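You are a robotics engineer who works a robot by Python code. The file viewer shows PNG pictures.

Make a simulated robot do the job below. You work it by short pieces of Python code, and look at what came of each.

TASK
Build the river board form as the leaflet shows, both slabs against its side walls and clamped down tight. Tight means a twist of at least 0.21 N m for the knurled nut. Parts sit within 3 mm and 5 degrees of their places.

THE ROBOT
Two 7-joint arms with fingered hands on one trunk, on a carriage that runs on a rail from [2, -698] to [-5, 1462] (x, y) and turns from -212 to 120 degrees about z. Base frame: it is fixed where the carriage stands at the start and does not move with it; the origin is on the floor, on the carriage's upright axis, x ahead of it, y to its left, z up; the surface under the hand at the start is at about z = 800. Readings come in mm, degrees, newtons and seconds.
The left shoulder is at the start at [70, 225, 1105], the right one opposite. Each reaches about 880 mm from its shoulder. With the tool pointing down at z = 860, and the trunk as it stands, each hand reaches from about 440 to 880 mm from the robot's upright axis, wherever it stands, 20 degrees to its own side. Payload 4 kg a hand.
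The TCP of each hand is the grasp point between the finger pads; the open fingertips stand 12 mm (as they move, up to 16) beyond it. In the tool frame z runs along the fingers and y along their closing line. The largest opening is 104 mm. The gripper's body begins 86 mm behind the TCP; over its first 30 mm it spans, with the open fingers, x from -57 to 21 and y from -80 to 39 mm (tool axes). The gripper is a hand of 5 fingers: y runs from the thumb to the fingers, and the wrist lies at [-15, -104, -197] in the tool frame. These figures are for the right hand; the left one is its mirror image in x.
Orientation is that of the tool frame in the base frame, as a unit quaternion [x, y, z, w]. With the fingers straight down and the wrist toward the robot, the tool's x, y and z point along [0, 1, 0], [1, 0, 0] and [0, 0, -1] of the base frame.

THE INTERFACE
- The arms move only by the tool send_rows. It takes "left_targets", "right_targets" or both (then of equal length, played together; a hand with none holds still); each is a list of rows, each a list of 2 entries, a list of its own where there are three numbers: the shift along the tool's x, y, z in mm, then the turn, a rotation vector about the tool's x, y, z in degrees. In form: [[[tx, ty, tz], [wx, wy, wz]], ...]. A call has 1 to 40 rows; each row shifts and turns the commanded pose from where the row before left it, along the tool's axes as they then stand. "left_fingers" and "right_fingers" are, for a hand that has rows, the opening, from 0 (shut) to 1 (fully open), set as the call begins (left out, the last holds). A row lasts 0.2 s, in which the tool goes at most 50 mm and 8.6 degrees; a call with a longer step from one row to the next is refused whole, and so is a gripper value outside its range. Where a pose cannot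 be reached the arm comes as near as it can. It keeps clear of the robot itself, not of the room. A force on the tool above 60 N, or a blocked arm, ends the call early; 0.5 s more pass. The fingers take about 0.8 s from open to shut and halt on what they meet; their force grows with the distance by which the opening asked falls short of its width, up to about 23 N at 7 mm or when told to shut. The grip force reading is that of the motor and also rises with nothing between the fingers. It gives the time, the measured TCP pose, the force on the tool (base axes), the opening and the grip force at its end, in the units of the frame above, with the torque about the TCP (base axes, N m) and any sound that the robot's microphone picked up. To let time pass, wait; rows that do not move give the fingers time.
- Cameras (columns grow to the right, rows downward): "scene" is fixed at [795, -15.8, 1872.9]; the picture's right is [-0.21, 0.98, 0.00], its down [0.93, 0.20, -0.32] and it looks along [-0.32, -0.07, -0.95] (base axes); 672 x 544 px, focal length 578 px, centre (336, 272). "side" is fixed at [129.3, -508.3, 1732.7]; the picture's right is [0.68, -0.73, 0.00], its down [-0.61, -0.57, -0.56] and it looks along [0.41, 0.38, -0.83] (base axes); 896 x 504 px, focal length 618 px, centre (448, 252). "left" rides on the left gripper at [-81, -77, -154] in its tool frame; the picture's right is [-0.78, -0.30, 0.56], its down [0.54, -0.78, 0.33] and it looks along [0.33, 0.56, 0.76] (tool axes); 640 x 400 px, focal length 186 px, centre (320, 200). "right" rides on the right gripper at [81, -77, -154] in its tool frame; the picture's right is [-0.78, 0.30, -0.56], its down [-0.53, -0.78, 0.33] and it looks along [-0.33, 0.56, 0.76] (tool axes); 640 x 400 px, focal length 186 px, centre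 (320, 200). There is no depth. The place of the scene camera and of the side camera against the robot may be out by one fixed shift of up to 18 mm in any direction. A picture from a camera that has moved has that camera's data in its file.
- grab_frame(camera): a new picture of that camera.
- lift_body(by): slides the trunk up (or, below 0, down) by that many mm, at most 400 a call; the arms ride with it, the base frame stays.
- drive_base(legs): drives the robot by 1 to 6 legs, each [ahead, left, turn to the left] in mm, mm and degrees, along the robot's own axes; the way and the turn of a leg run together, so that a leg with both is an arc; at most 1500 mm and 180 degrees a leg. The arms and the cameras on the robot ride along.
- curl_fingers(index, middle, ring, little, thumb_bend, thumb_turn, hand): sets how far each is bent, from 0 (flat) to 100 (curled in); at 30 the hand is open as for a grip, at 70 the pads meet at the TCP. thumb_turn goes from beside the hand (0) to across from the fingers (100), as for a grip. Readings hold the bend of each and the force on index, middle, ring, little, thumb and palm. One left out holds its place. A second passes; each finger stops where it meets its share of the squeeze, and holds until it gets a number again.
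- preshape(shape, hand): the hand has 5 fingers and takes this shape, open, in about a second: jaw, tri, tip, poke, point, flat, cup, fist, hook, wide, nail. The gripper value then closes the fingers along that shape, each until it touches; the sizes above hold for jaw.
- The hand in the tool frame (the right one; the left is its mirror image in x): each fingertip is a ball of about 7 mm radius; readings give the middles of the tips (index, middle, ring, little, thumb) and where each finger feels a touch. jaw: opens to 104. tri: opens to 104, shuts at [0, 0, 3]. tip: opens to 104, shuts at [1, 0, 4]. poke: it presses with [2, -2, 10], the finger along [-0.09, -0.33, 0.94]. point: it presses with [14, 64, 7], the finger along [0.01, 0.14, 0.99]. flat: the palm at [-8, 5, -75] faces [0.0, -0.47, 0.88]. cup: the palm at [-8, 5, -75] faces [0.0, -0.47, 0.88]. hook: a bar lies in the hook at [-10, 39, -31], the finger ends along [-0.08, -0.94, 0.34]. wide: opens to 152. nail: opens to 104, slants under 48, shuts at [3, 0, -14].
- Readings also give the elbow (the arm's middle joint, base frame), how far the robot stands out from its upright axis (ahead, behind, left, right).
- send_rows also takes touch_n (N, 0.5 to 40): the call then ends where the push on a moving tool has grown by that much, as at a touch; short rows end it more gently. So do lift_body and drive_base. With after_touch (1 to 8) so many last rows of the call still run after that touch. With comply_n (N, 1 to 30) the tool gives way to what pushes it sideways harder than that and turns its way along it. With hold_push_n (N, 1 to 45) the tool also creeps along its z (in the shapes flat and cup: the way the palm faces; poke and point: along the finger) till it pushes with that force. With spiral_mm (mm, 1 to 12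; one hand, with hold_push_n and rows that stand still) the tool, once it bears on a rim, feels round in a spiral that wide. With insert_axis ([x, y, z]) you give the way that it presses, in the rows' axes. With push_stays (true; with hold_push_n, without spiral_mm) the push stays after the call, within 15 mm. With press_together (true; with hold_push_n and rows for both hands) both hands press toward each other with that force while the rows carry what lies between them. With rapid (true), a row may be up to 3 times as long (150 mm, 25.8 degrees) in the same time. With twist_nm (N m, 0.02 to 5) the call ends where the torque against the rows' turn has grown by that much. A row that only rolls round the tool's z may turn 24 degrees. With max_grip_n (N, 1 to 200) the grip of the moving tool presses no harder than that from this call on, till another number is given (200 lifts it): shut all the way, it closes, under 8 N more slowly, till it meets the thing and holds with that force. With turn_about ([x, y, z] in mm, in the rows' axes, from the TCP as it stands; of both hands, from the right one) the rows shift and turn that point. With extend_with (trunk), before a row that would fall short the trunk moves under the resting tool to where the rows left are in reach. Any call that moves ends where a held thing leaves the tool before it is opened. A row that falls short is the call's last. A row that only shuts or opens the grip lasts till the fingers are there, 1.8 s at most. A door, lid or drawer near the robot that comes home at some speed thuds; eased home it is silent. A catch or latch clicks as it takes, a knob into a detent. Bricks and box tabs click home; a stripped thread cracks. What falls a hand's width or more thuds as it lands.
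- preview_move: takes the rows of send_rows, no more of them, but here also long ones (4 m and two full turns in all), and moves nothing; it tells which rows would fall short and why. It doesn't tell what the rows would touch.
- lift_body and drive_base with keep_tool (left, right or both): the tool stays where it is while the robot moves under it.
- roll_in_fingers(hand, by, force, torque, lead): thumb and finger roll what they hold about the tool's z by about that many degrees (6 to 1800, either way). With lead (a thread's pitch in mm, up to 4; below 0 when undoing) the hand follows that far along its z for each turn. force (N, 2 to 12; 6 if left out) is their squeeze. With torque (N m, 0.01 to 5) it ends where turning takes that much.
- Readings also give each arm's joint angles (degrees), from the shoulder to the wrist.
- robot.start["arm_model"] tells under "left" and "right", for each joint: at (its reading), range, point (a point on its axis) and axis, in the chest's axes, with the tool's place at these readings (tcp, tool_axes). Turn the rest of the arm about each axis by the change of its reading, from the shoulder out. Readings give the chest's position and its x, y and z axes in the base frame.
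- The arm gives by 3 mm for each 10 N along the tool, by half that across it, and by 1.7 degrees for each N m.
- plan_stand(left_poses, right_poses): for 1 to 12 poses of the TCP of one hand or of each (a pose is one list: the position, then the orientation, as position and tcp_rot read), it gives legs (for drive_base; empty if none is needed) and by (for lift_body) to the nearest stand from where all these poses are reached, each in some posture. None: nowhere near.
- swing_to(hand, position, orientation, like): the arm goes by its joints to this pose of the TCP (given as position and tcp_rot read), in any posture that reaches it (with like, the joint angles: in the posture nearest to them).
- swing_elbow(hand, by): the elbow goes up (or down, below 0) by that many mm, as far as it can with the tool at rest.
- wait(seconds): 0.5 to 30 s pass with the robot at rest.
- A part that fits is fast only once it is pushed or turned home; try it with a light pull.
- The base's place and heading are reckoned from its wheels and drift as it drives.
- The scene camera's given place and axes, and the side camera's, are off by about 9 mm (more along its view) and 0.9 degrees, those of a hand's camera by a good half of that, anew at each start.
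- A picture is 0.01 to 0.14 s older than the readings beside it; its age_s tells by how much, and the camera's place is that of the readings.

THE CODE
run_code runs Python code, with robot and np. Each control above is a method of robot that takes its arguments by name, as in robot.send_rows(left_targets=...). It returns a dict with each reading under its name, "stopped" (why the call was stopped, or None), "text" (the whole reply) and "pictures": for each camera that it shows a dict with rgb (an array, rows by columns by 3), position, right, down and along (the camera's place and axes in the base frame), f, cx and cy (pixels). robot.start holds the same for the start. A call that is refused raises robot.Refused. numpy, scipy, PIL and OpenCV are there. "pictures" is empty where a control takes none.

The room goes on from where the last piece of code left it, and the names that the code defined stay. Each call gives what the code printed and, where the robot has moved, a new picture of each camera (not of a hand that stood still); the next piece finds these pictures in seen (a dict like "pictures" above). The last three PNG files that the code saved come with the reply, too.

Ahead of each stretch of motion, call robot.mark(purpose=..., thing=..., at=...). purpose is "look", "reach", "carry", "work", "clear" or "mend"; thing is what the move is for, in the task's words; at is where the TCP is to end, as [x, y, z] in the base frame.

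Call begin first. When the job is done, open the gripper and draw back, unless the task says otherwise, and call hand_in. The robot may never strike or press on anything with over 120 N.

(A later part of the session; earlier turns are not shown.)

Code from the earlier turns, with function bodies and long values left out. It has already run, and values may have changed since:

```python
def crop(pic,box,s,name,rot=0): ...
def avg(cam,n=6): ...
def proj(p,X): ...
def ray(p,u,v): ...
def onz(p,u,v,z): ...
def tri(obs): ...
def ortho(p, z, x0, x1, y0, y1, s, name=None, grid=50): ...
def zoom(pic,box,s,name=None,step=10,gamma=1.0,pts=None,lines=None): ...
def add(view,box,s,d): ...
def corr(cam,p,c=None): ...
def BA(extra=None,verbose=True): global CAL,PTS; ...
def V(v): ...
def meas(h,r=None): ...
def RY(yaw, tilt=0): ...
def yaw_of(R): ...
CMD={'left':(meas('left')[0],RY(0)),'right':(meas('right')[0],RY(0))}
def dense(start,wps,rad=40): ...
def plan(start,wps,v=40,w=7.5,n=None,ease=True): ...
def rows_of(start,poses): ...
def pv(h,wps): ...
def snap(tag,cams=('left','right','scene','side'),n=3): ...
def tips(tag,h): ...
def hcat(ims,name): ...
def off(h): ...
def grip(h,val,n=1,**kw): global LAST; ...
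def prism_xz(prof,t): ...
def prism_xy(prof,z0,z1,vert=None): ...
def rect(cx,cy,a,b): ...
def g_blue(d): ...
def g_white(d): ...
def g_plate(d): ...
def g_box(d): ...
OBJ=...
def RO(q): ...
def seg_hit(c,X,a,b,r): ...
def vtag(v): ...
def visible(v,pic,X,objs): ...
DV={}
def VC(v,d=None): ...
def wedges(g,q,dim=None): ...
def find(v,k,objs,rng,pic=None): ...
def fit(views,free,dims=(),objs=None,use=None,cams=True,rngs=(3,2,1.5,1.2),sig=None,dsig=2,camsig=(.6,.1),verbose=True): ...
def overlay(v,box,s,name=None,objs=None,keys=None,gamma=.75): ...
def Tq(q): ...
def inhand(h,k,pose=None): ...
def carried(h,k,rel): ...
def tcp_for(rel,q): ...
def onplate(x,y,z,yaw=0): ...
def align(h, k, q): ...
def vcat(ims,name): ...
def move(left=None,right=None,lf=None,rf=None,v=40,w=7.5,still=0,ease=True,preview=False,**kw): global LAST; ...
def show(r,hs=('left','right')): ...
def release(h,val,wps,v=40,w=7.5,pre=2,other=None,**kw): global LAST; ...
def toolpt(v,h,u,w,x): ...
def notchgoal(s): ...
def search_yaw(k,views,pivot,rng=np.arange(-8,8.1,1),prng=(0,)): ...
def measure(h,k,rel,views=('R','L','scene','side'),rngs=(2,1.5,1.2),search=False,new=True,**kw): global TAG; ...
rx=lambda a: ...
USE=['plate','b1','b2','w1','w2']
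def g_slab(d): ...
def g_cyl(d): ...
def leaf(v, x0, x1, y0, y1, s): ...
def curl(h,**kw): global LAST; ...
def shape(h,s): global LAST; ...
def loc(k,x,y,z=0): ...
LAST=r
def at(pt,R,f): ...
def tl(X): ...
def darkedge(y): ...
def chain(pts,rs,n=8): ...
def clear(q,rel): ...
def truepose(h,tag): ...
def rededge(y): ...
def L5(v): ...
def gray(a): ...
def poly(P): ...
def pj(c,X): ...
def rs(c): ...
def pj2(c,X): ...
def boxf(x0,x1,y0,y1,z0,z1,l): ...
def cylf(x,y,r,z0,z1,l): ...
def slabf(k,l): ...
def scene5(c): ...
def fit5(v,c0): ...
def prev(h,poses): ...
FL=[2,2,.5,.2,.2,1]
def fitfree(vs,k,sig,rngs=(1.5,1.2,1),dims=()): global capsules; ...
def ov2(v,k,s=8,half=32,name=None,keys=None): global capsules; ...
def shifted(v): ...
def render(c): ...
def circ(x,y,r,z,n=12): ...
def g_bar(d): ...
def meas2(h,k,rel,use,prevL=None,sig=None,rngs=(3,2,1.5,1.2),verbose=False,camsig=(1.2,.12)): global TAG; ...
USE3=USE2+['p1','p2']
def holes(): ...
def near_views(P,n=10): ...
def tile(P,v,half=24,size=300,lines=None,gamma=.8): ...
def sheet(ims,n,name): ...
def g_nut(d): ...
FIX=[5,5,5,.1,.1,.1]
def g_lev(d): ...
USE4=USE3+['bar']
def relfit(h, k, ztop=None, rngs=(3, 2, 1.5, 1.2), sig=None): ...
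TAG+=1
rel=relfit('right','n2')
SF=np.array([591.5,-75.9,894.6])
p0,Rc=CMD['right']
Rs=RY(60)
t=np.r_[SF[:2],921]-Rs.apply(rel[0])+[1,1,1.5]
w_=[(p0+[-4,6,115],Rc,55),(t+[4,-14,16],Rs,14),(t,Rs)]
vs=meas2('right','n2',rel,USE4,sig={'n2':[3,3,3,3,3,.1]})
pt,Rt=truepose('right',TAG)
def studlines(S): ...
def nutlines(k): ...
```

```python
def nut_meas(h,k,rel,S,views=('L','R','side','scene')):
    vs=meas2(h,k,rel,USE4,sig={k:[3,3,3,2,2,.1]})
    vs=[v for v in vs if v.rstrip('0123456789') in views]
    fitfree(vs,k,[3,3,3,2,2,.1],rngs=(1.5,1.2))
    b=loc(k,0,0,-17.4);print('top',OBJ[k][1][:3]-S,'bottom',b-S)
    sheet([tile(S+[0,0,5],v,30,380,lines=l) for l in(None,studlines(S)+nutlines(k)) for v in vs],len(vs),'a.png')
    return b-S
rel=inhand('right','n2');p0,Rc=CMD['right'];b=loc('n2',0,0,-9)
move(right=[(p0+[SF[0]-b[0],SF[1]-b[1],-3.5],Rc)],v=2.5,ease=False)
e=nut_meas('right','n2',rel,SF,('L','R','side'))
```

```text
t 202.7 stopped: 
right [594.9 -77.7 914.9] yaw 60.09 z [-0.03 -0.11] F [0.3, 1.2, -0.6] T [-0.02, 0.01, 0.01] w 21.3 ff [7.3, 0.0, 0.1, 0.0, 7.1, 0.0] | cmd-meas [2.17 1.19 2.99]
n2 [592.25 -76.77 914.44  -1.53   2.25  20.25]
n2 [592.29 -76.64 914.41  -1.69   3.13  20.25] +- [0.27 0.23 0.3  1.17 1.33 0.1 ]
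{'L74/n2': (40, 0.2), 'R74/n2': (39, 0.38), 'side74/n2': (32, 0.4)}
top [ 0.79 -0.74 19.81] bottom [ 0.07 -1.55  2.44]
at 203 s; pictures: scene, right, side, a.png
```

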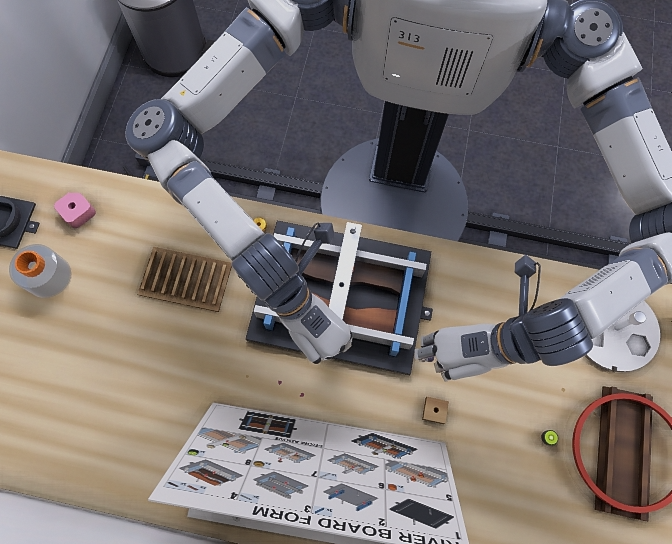

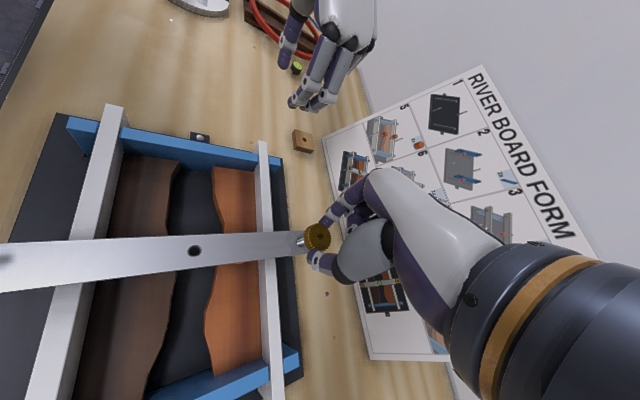

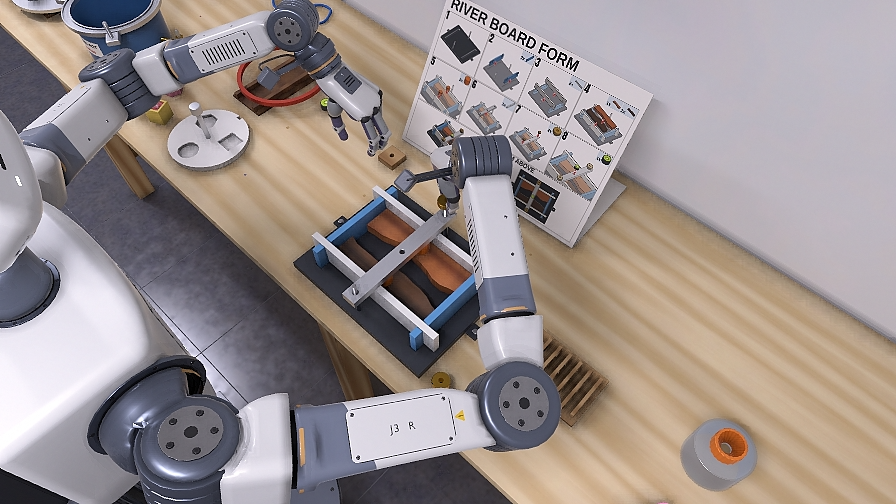

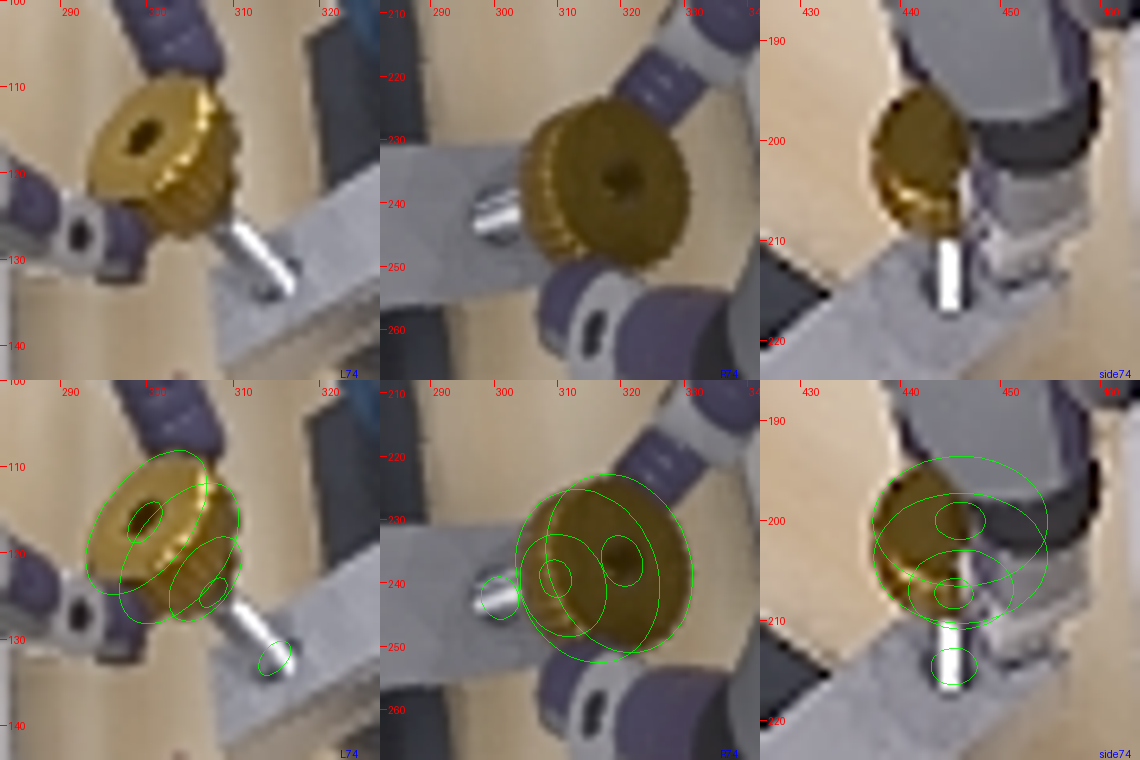

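```python
rel=inhand('right','n2');p0,Rc=CMD['right']
move(right=[(p0+[-.4,1.0,-.8],Rc,.3),(p0+[-.4,1.0,-11],Rc)],v=1.2,touch_n=2.5,ease=False)
print(LAST['right_fingertips'],LAST['right_touch'])
e=nut_meas('right','n2',rel,SF,('L','R','side'))
```

```text
t 205.2 stopped: 
right [595.1 -76.3 904.2] yaw 60.09 z [-0.03 -0.11] F [0.1, 0.3, -0.6] T [0.0, 0.01, 0.04] w 21.3 ff [7.5, 0.0, 0.1, 0.0, 7.4, 0.1] | cmd-meas [1.57 0.79 2.69]
[[0.2, 17.4, 3.9], [-7.7, -2.1, -58.7], [-24.5, -4.8, -65.9], [-36.7, -4.7, -70.0], [0.8, -22.4, 3.3]] [[1.4, 13.6, 4.5], None, None, None, [3.9, -16.1, 3.1]]
n2 [592.56 -75.2  903.87  -1.93   4.14  20.25]
n2 [592.65 -74.91 903.94  -1.63   5.1   20.25] +- [0.3  0.24 0.36 1.25 1.27 0.1 ]
{'L75/n2': (37, 0.32), 'R75/n2': (40, 0.33), 'side75/n2': (31, 0.43)}
top [1.15 0.99 9.34] bottom [-0.13 -0.01 -7.98]
at 205 s; pictures: scene, right, side, a.png
```

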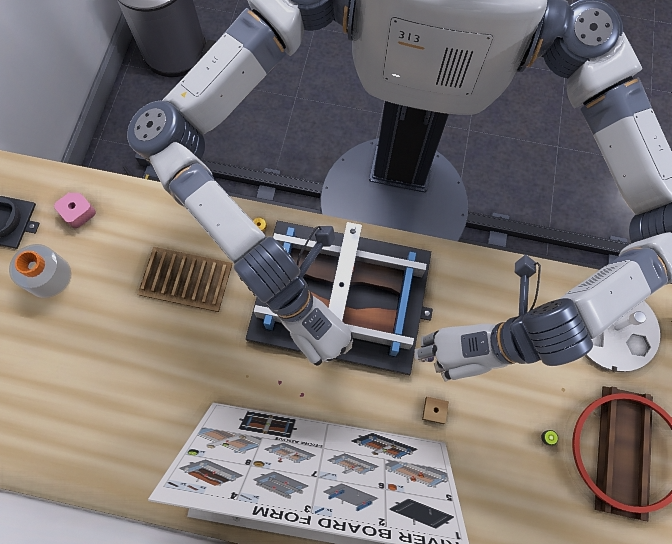

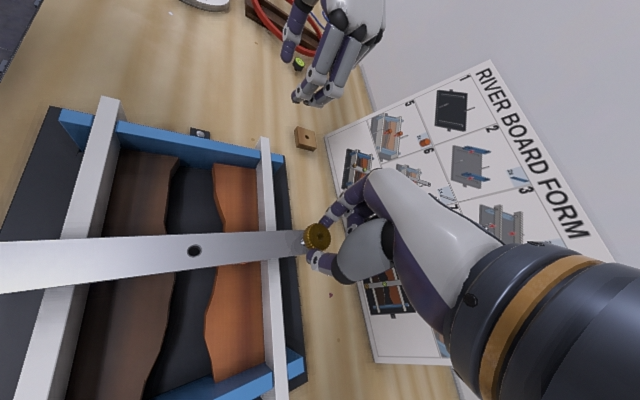

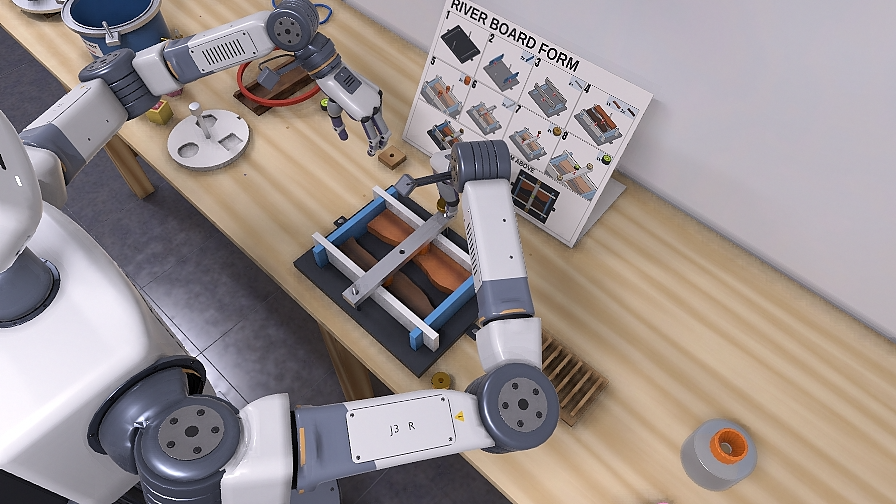

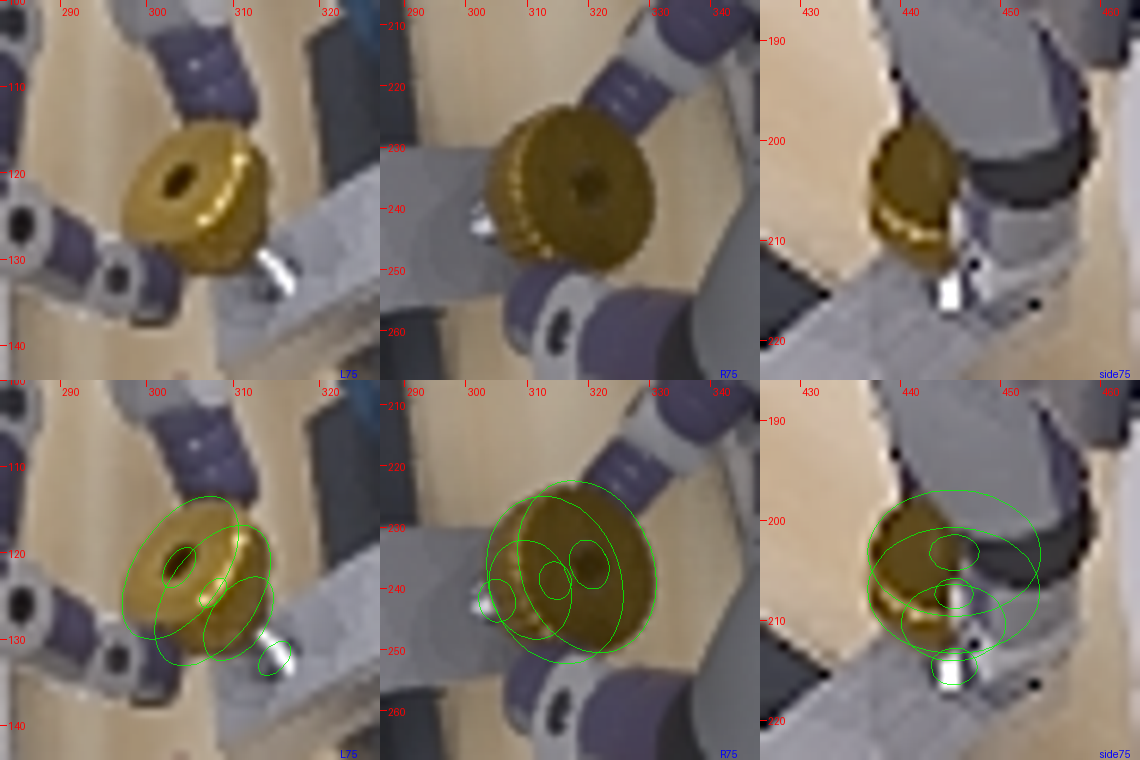

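```python
OBJ['n2'][1][3:5]=0
rel=inhand('right','n2');p0,Rc=CMD['right']
move(right=[(p0+[-.4,-.3,-15],Rc)],v=1.5,touch_n=2.5,ease=False)
print(LAST['right_fingertips'],LAST['right_touch'])
e=nut_meas('right','n2',rel,SF,('L','R','side'))
```

```text
t 207.6 stopped: stopped in row 9 (right hand): the force on the tool changed by as much as was asked; the 
right [595.9 -75.7 896.5] yaw 60.09 z [-0.03 -0.11] F [0.8, 0.5, 1.0] T [0.04, 0.01, 0.01] w 21.0 ff [7.9, 0.0, 0.0, 0.0, 7.6, 0.0] | cmd-meas [ 0.49 -0.01 -0.01]
[[0.2, 17.4, 3.9], [-7.7, -2.1, -58.7], [-24.5, -4.8, -65.9], [-36.7, -4.7, -70.0], [0.8, -22.4, 3.3]] [[1.9, 13.0, 4.1], None, None, None, [2.0, -16.1, 2.9]]
n2 [591.7  -75.91 895.73  -0.37   0.21  20.25]
n2 [591.74 -75.74 895.63  -0.44   0.04  20.25] +- [0.28 0.23 0.32 1.19 1.27 0.1 ]
{'L76/n2': (42, 0.22), 'R76/n2': (41, 0.32), 'side76/n2': (33, 0.25)}
top [0.24 0.16 1.03] bottom [  0.27   0.03 -16.37]
at 208 s; pictures: scene, right, side, a.png
```

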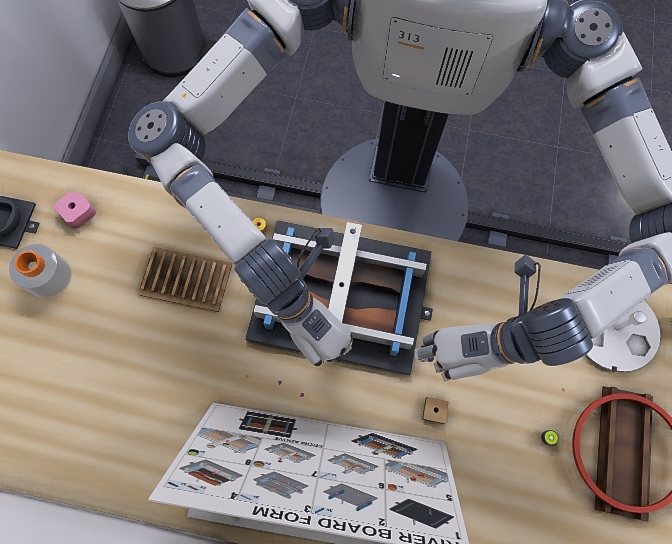

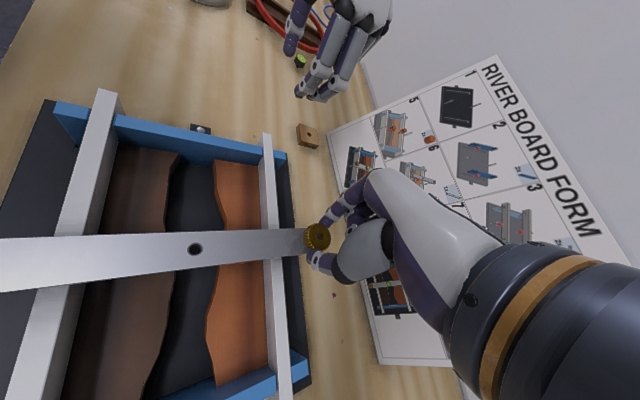

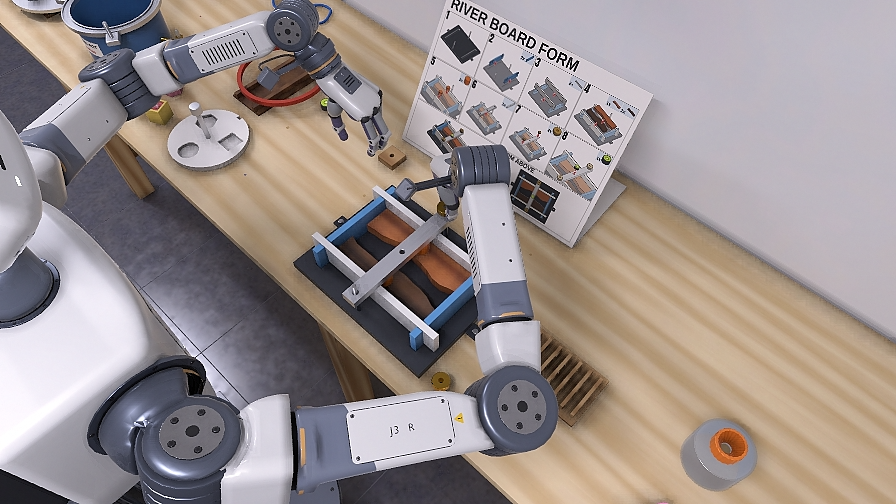

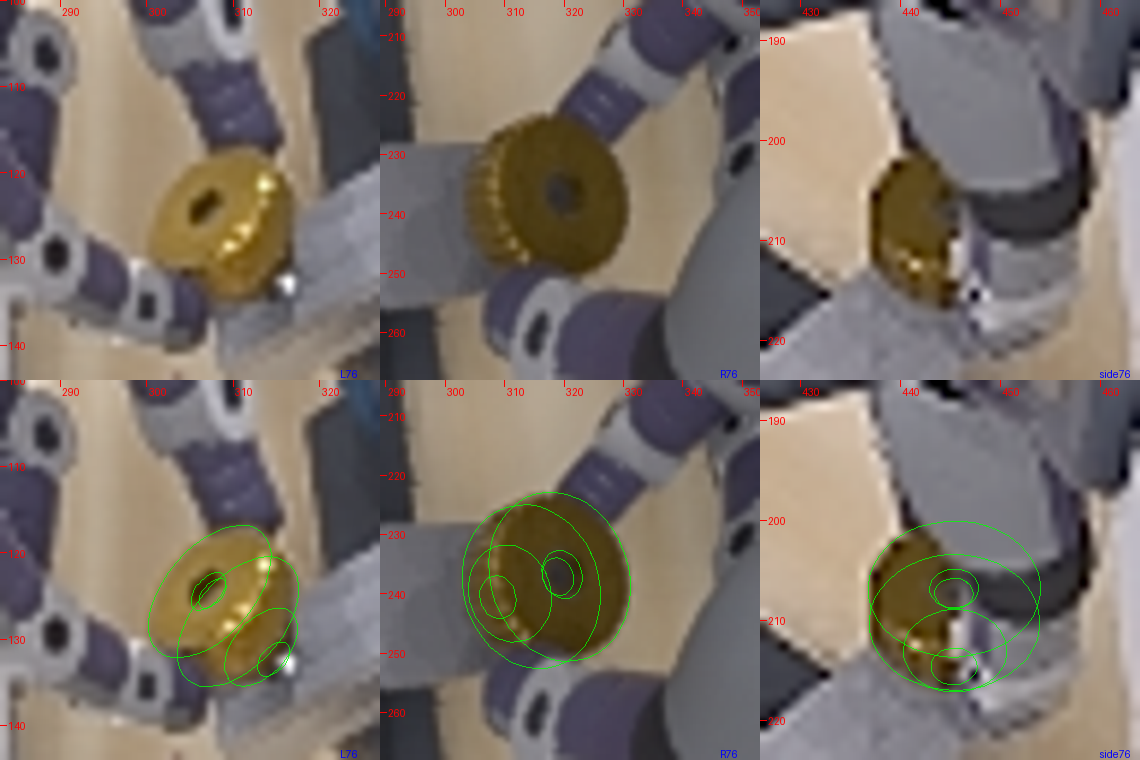

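```python
robot.mark(purpose='work',thing='knurled nut',at=[595.9,-75.7,892.5])
def roll(h,**kw):
    global LAST
    pm=meas(h)[0];r=robot.roll_in_fingers(hand=h,**kw);LAST=r;CMD[h]=(CMD[h][0]+meas(h)[0]-pm,meas(h)[1]);show(r,[h]);print(r[h+'_fingertips'],r[h+'_touch'] if h+'_touch' in r else None);return r
r=roll('right',by=360,lead=1.25,torque=.08)
OBJ['n2'][1][:]=[591.6,-75.8,894.5,0,0,0]
e=nut_meas('right','n2',None,SF,('L','R','side'))
```

```text
t 228.1 stopped: 
right [594.5 -75.7 895. ] yaw 60.09 z [-0.03 -0.11] F [0.5, 0.9, 0.5] T [-0.01, 0.0, 0.0] w 27.1 ff [0.1, 0.1, 0.0, 0.0, 0.0, 0.0] | cmd-meas [ 0.49 -0.01 -0.01]
  > fingers rolled: 359.0
  > strokes: 10
[[4.7, 20.7, 5.7], [-7.9, -3.0, -51.4], [-25.0, -5.0, -58.9], [-36.9, -6.1, -65.1], [-4.8, -25.5, 4.5]] None
n2 [591.9  -75.8  893.43  -0.04   0.16  -0.  ]
n2 [591.7  -75.9  893.64  -0.1    0.41  -0.  ] +- [0.3  0.22 0.36 1.24 1.16 0.1 ]
{'L77/n2': (41, 0.28), 'R77/n2': (39, 0.25), 'side77/n2': (31, 0.43)}
top [ 0.2  -0.   -0.96] bottom [  0.08  -0.04 -18.36]
at 228 s; pictures: scene, right, side, a.png
```

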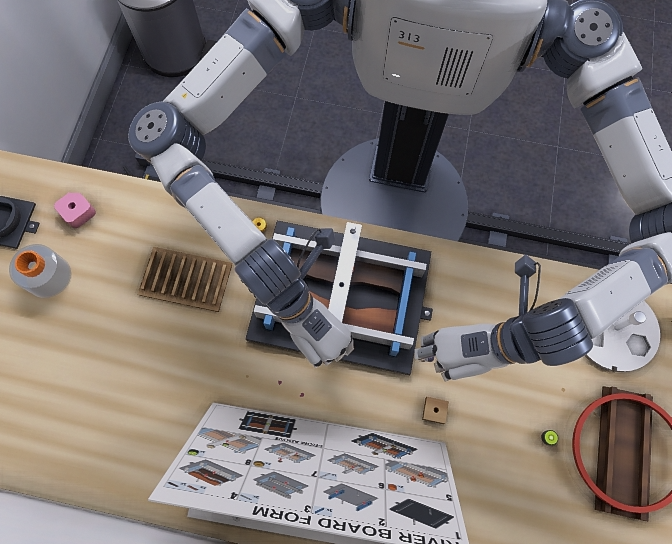

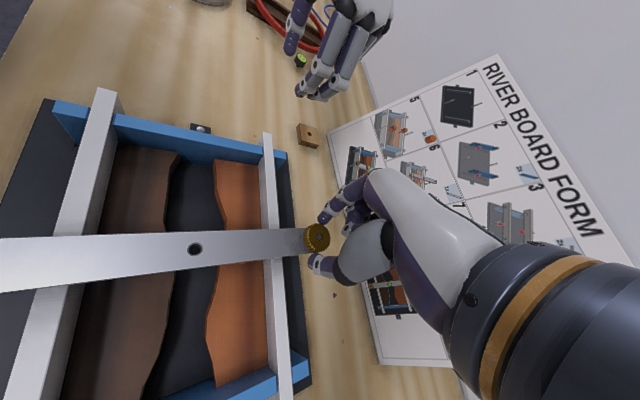

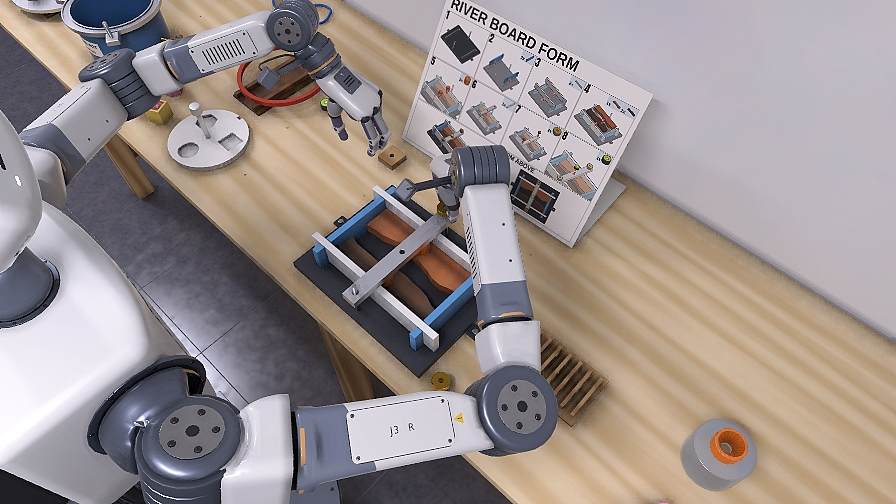

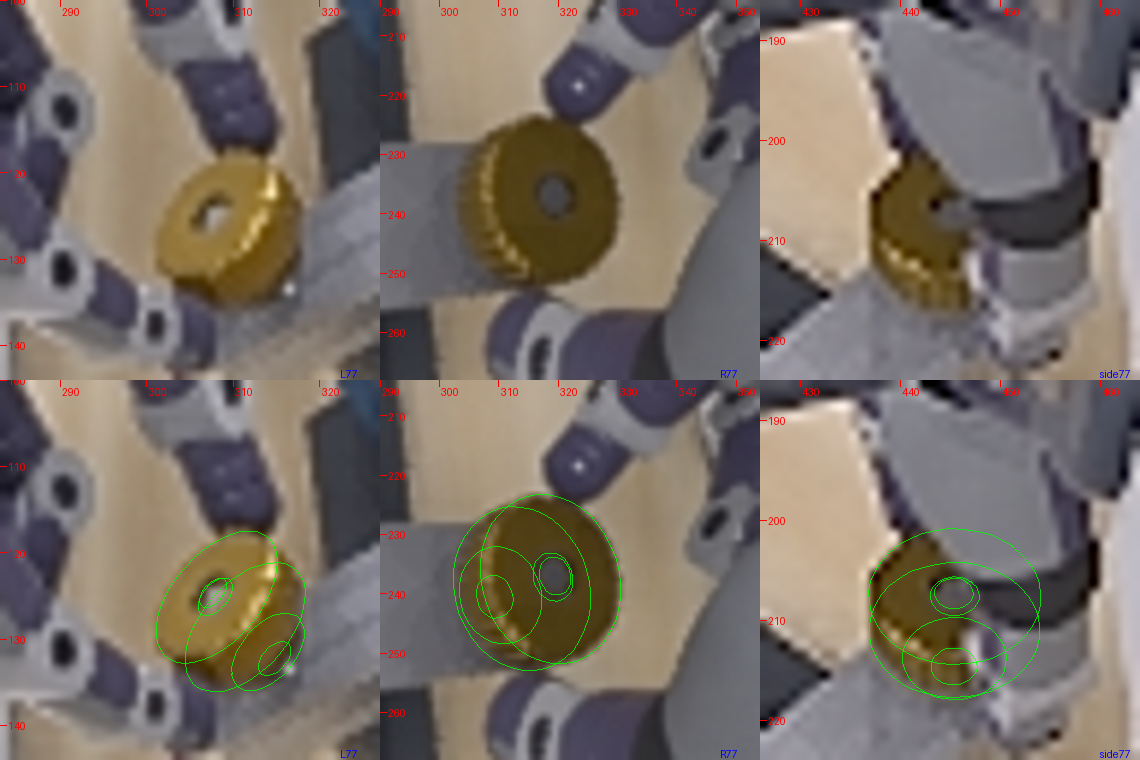

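```python
r=roll('right',by=900,lead=1.5,torque=.08)
OBJ['n2'][1][:]=[591.6,-75.8,892,0,0,0]
e=nut_meas('right','n2',None,SF,('L','R','side'))
fit([c+str(TAG) for c in('L','R','side','scene')],['bar'],use=USE4,verbose=False);print(OBJ['bar'][1])
```

```text
t 277.8 stopped: 
right [595.1 -75.8 890.5] yaw 60.09 z [-0.03 -0.11] F [-0.3, -0.1, -0.4] T [0.0, 0.0, -0.01] w 32.2 ff [0.1, 0.0, 0.1, 0.0, 0.1, 0.1] | cmd-meas [ 0.49 -0.01 -0.01]
  > fingers rolled: 898.0
  > strokes: 24
[[5.2, 22.1, 4.1], [-7.9, -3.0, -51.4], [-24.2, -7.2, -57.9], [-37.7, -6.8, -64.3], [-6.0, -24.3, 2.6]] None
n2 [591.86 -75.86 889.66  -0.38  -0.03   0.  ]
n2 [591.81 -75.86 889.65  -0.58   0.06  -0.  ] +- [0.27 0.19 0.31 1.14 1.09 0.1 ]
{'L78/n2': (37, 0.13), 'R78/n2': (40, 0.17), 'side78/n2': (35, 0.15)}
top [ 0.31  0.04 -4.95] bottom [  0.29  -0.14 -22.35]
[486.27 -74.95 877.39  -0.37   2.51   0.01]
at 278 s; pictures: scene, right, side, a.png
```

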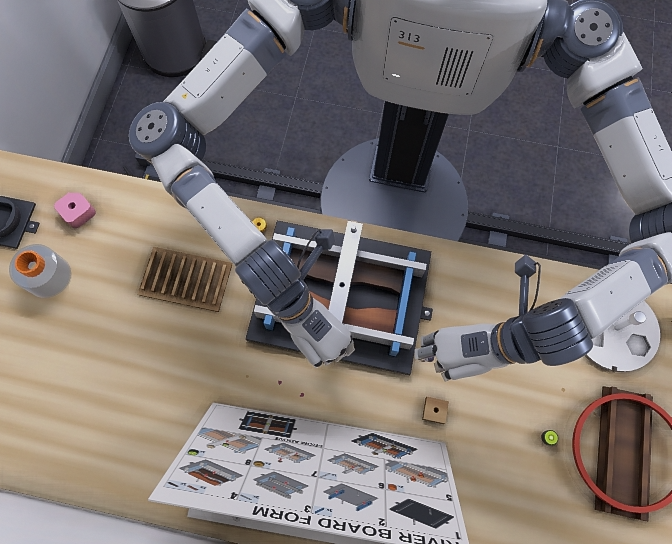

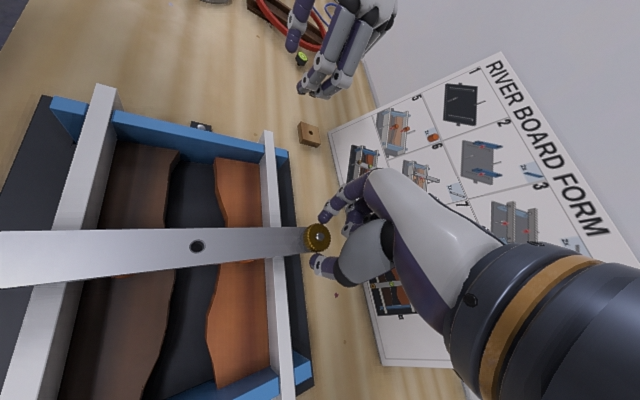

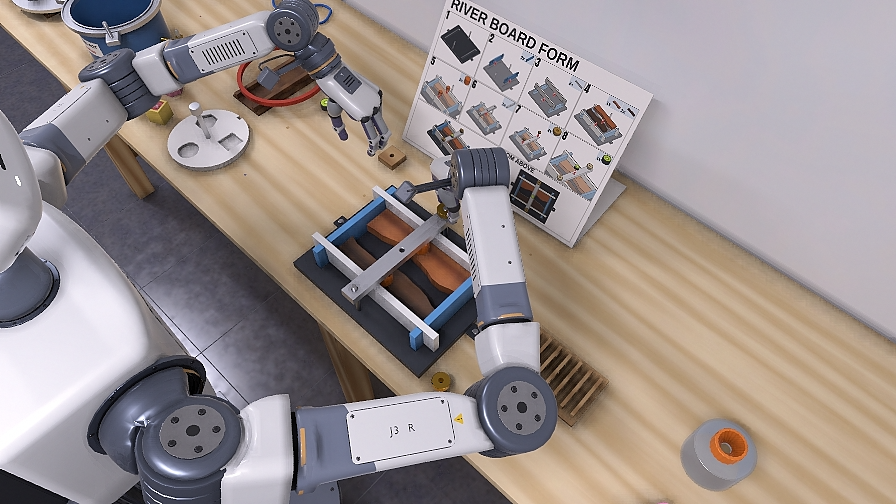

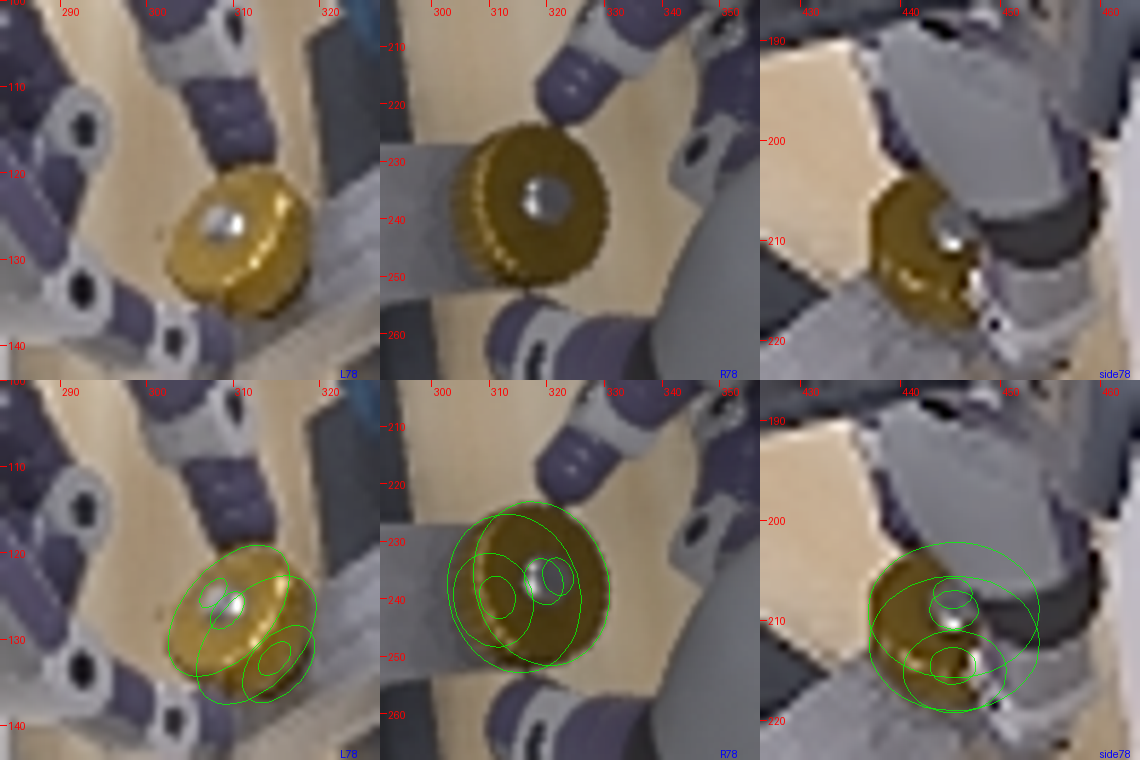

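```python
vs=[c+str(TAG) for c in('L','R','side','scene')]
fit(vs,['bar'],use=USE4,rngs=(3,2,1.5,1.2),verbose=False);print(OBJ['bar'][1],[loc('bar',s_,0,-14.1) for s_ in(-106,-71,71,78,97,106)])
fit(vs,['b1','b2','w1','w2','red','dark','p1','p2','bar'],use=USE4,rngs=(2,1.5,1.2),sig={'red':FL,'dark':FL,'p1':FIX,'p2':FIX,**{k:[2,2,1,2,.5,.5] for k in USE}},verbose=False)
for k in USE4: print(k,OBJ[k][1])
overlay('L'+str(TAG),(280,10,560,240),4.5,'a.png',keys=['bar','w1','w2','p1','p2'])
overlay('R'+str(TAG),(0,80,360,400),3.3,'b.png',keys=['bar','w1','w2','red','dark'])
```

```text
[486.27 -74.95 877.4   -0.37   2.51   0.01] [array([379.76, -75.07, 867.96]), array([414.72, -75.06, 866.42]), array([556.59, -75.03, 860.2 ]), array([563.58, -75.03, 859.89]), array([582.56, -75.03, 859.06]), array([591.55, -75.02, 858.66])]
plate [485.48 -75.65 814.88  -0.04  -0.01  -0.1 ]
b1 [485.83  40.76 859.82  -0.51   0.05  -0.11]
b2 [ 485.72 -191.78  860.4    -0.97   -0.18    0.02]
w1 [557.07 -75.45 860.33   0.45  -0.19 -90.1 ]
w2 [414.42 -75.57 860.02   0.45  -0.17 -90.08]
red [551.22 -76.78 835.39  -0.17   0.03  89.92]
dark [420.6  -76.37 835.02   0.01  -0.08 -90.08]
p1 [530.62 -75.64 860.37   0.01  -0.     0.  ]
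p2 [441.46 -74.94 860.19  -0.    -0.    -0.  ]
bar [486.11 -74.93 877.5   -0.35   2.43   0.01]
at 278 s; pictures: a.png, b.png
```

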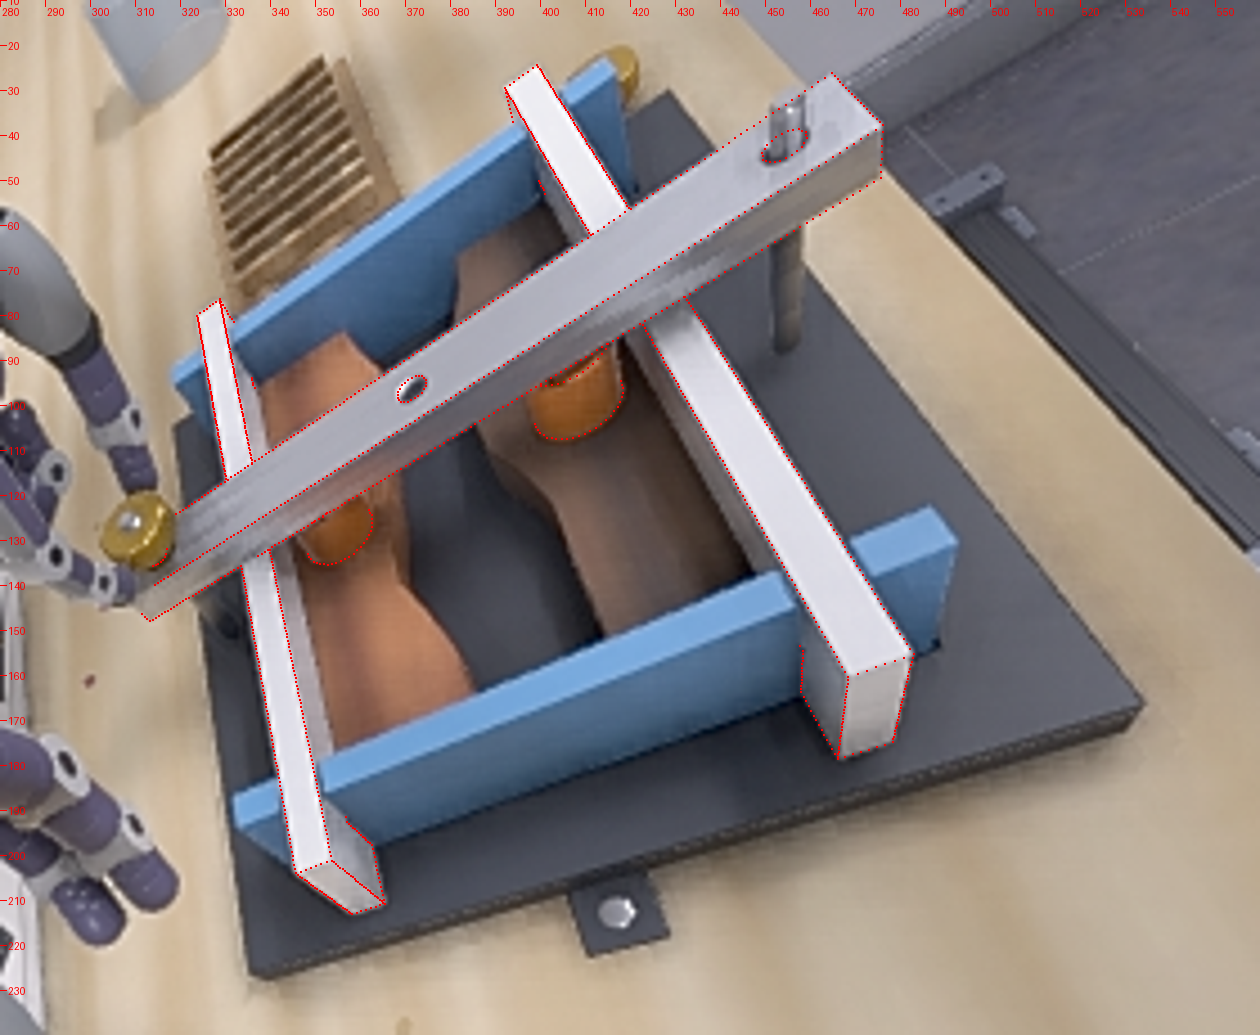

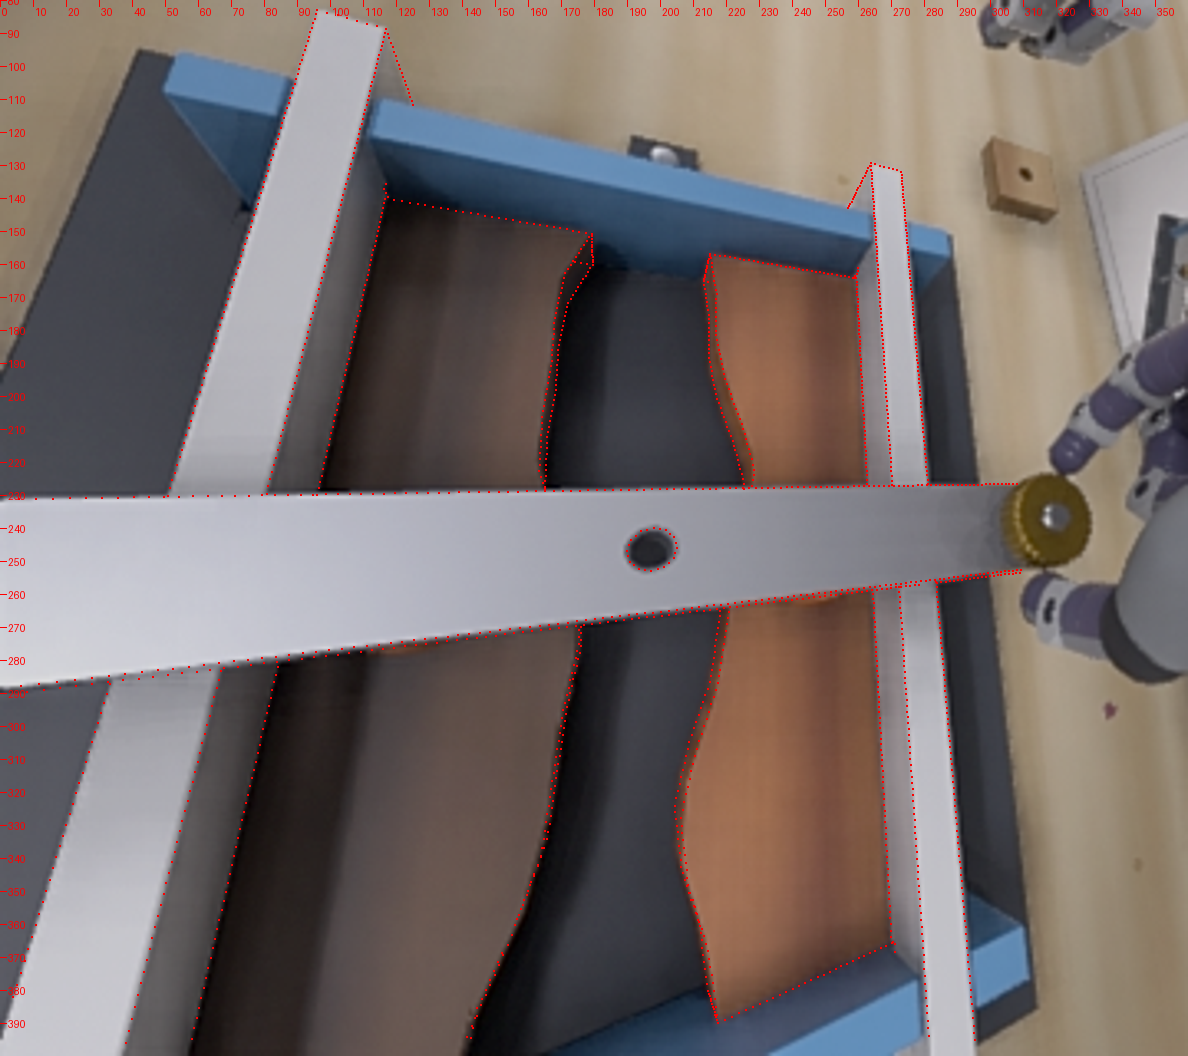

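```python
robot.mark(purpose='mend',thing='knurled nut',at=meas('right')[0].tolist())
r=roll('right',by=-225)
OBJ['n2'][1][:]=[591.6,-75.8,890.6,0,0,0]
OBJ['bar'][1][:]=[485.8,-75.3,874.6,0,.4,0]
vs=meas2('right','bar',None,USE3,rngs=(4,3,2,1.5,1.2))
fitfree(vs[:2]+vs[3:],'n2',[1,1,3,.1,.1,.1],rngs=(1.5,1.2))
overlay('L'+str(TAG),(280,10,560,240),4.5,'a.png',keys=['bar','w1','w2','p1','p2'])
```

```text
t 296.7 stopped: 
right [595.2 -75.6 890.5] yaw 60.09 z [-0.03 -0.11] F [0.4, -0.1, 0.1] T [-0.01, 0.0, 0.0] w 31.8 ff [0.1, 0.0, 0.0, 0.1, 0.0, 0.1] | cmd-meas [ 0.49 -0.01 -0.01]
  > fingers rolled: -225.0
  > strokes: 8
[[0.8, 21.4, 3.3], [-8.8, -2.7, -51.3], [-24.8, -6.6, -58.3], [-36.5, -6.7, -65.2], [-0.5, -25.6, 2.8]] None
bar [485.57 -75.29 874.19  -0.41  -0.05  -0.49]
n2 [591.53 -75.9  890.97  -0.     0.     0.  ] +- [0.26 0.21 0.31 0.1  0.1  0.1 ]
{'L79/n2': (41, 0.2), 'R79/n2': (42, 0.33), 'side79/n2': (33, 0.21)}
at 297 s; pictures: scene, side, a.png
```

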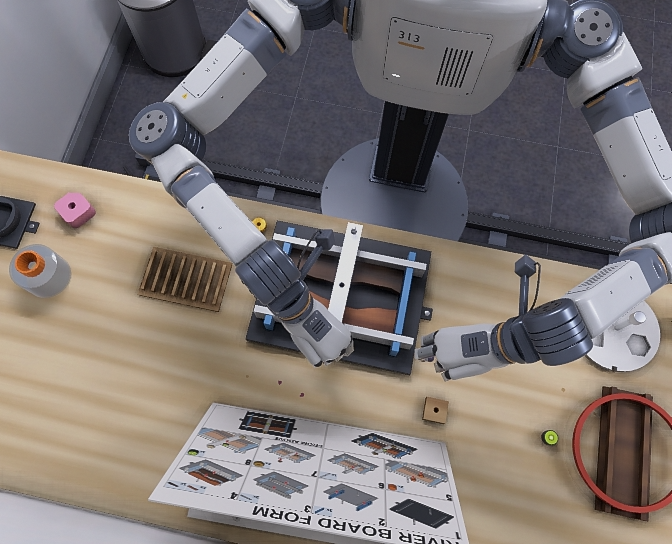

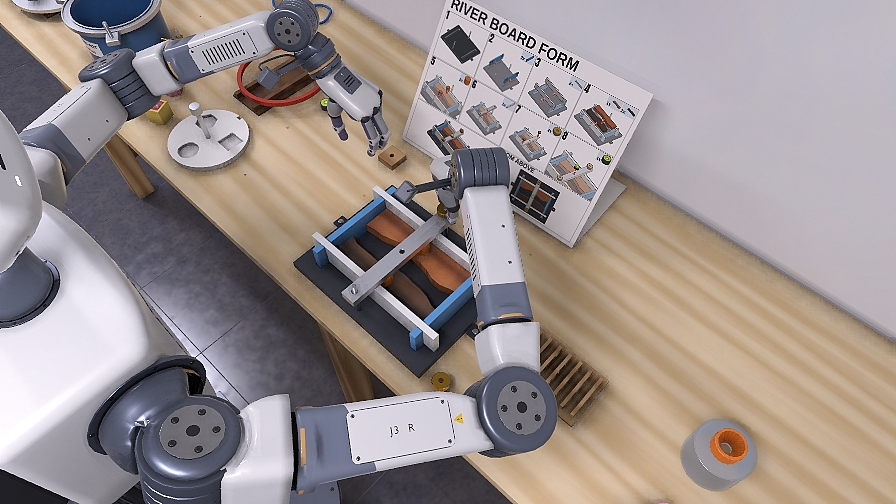

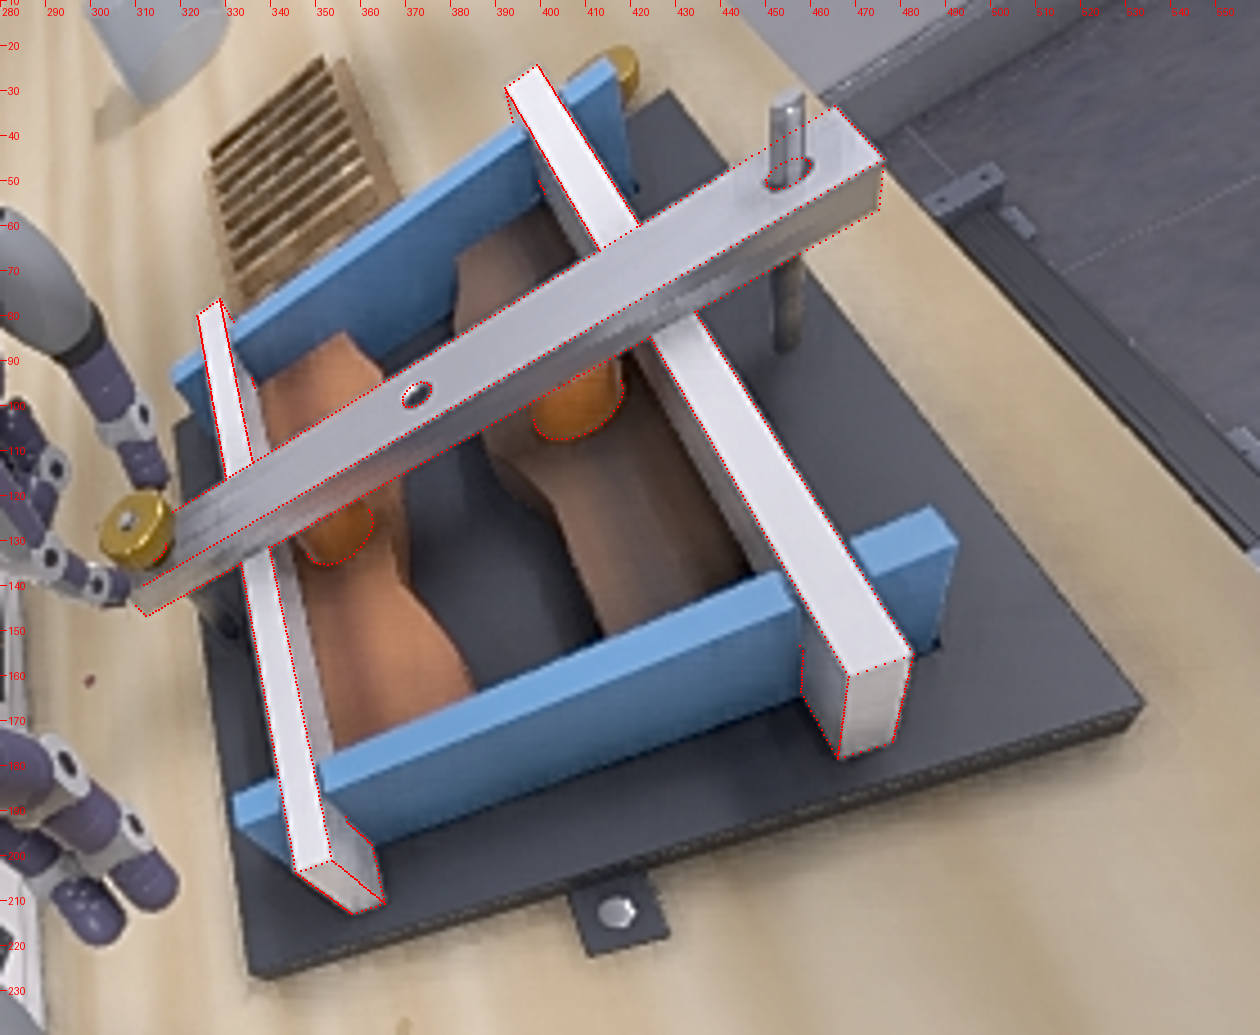

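```python
p0,Rc=CMD['right'];q=OBJ['n1'][1];Rn=RY(25)
w_=[(p0+[0,-3,42],Rc,20),(np.array([450,-265,915.]),RY(48),40),(np.array([q[0]+1,q[1],845.]),Rn)]
r=move(right=w_+[(np.array([q[0],q[1],817.]),Rn)],v=32,preview=True)
if r['text'].startswith('every row'):
    robot.mark(purpose='reach',thing='second knurled nut',at=[q[0],q[1],817])
    release('right',.46,w_,v=32,pre=1)
    vs=meas2('right','n1',None,USE4,sig={'n1':FIX})
    pt,Rt=truepose('right',TAG);print(pt,inhand('right','n1',(pt,Rt))[0],LAST['right_fingertips'])
    ov2('R'+str(TAG),'n1',7,48,'a.png')
```

```text
15 every row is in reach
right fingertips at the last pose, as now bent (base frame): [[399.0, -253.0, 813.0], [380.0, -272.0, 868.0], [384.0, -288.0, 876.0], [388.0, -299.0, 882.0], [356.0, -275.0, 814.0]]
t 300.6 stopped: 
right [ 380.  -263.6  846.1] yaw 24.81 z [ 0.13 -0.22] F [0.4, -0.1, 0.6] T [0.04, 0.04, 0.0] w 47.0 ff [0.1, 0.0, 0.1, 0.0, 0.0, 0.0] | cmd-meas [ 1.25  0.54 -1.1 ]
n1 [ 380.16 -262.96  817.88    0.01    0.      0.  ]
[ 378.75 -263.82  844.62] [ 0.33  1.57 26.74] [[-0.3, 30.9, 4.5], [-8.6, -4.0, -46.7], [-24.4, -6.7, -55.5], [-35.7, -8.7, -62.2], [0.0, -32.4, 2.7]]
at 301 s; pictures: scene, right, side, a.png
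```

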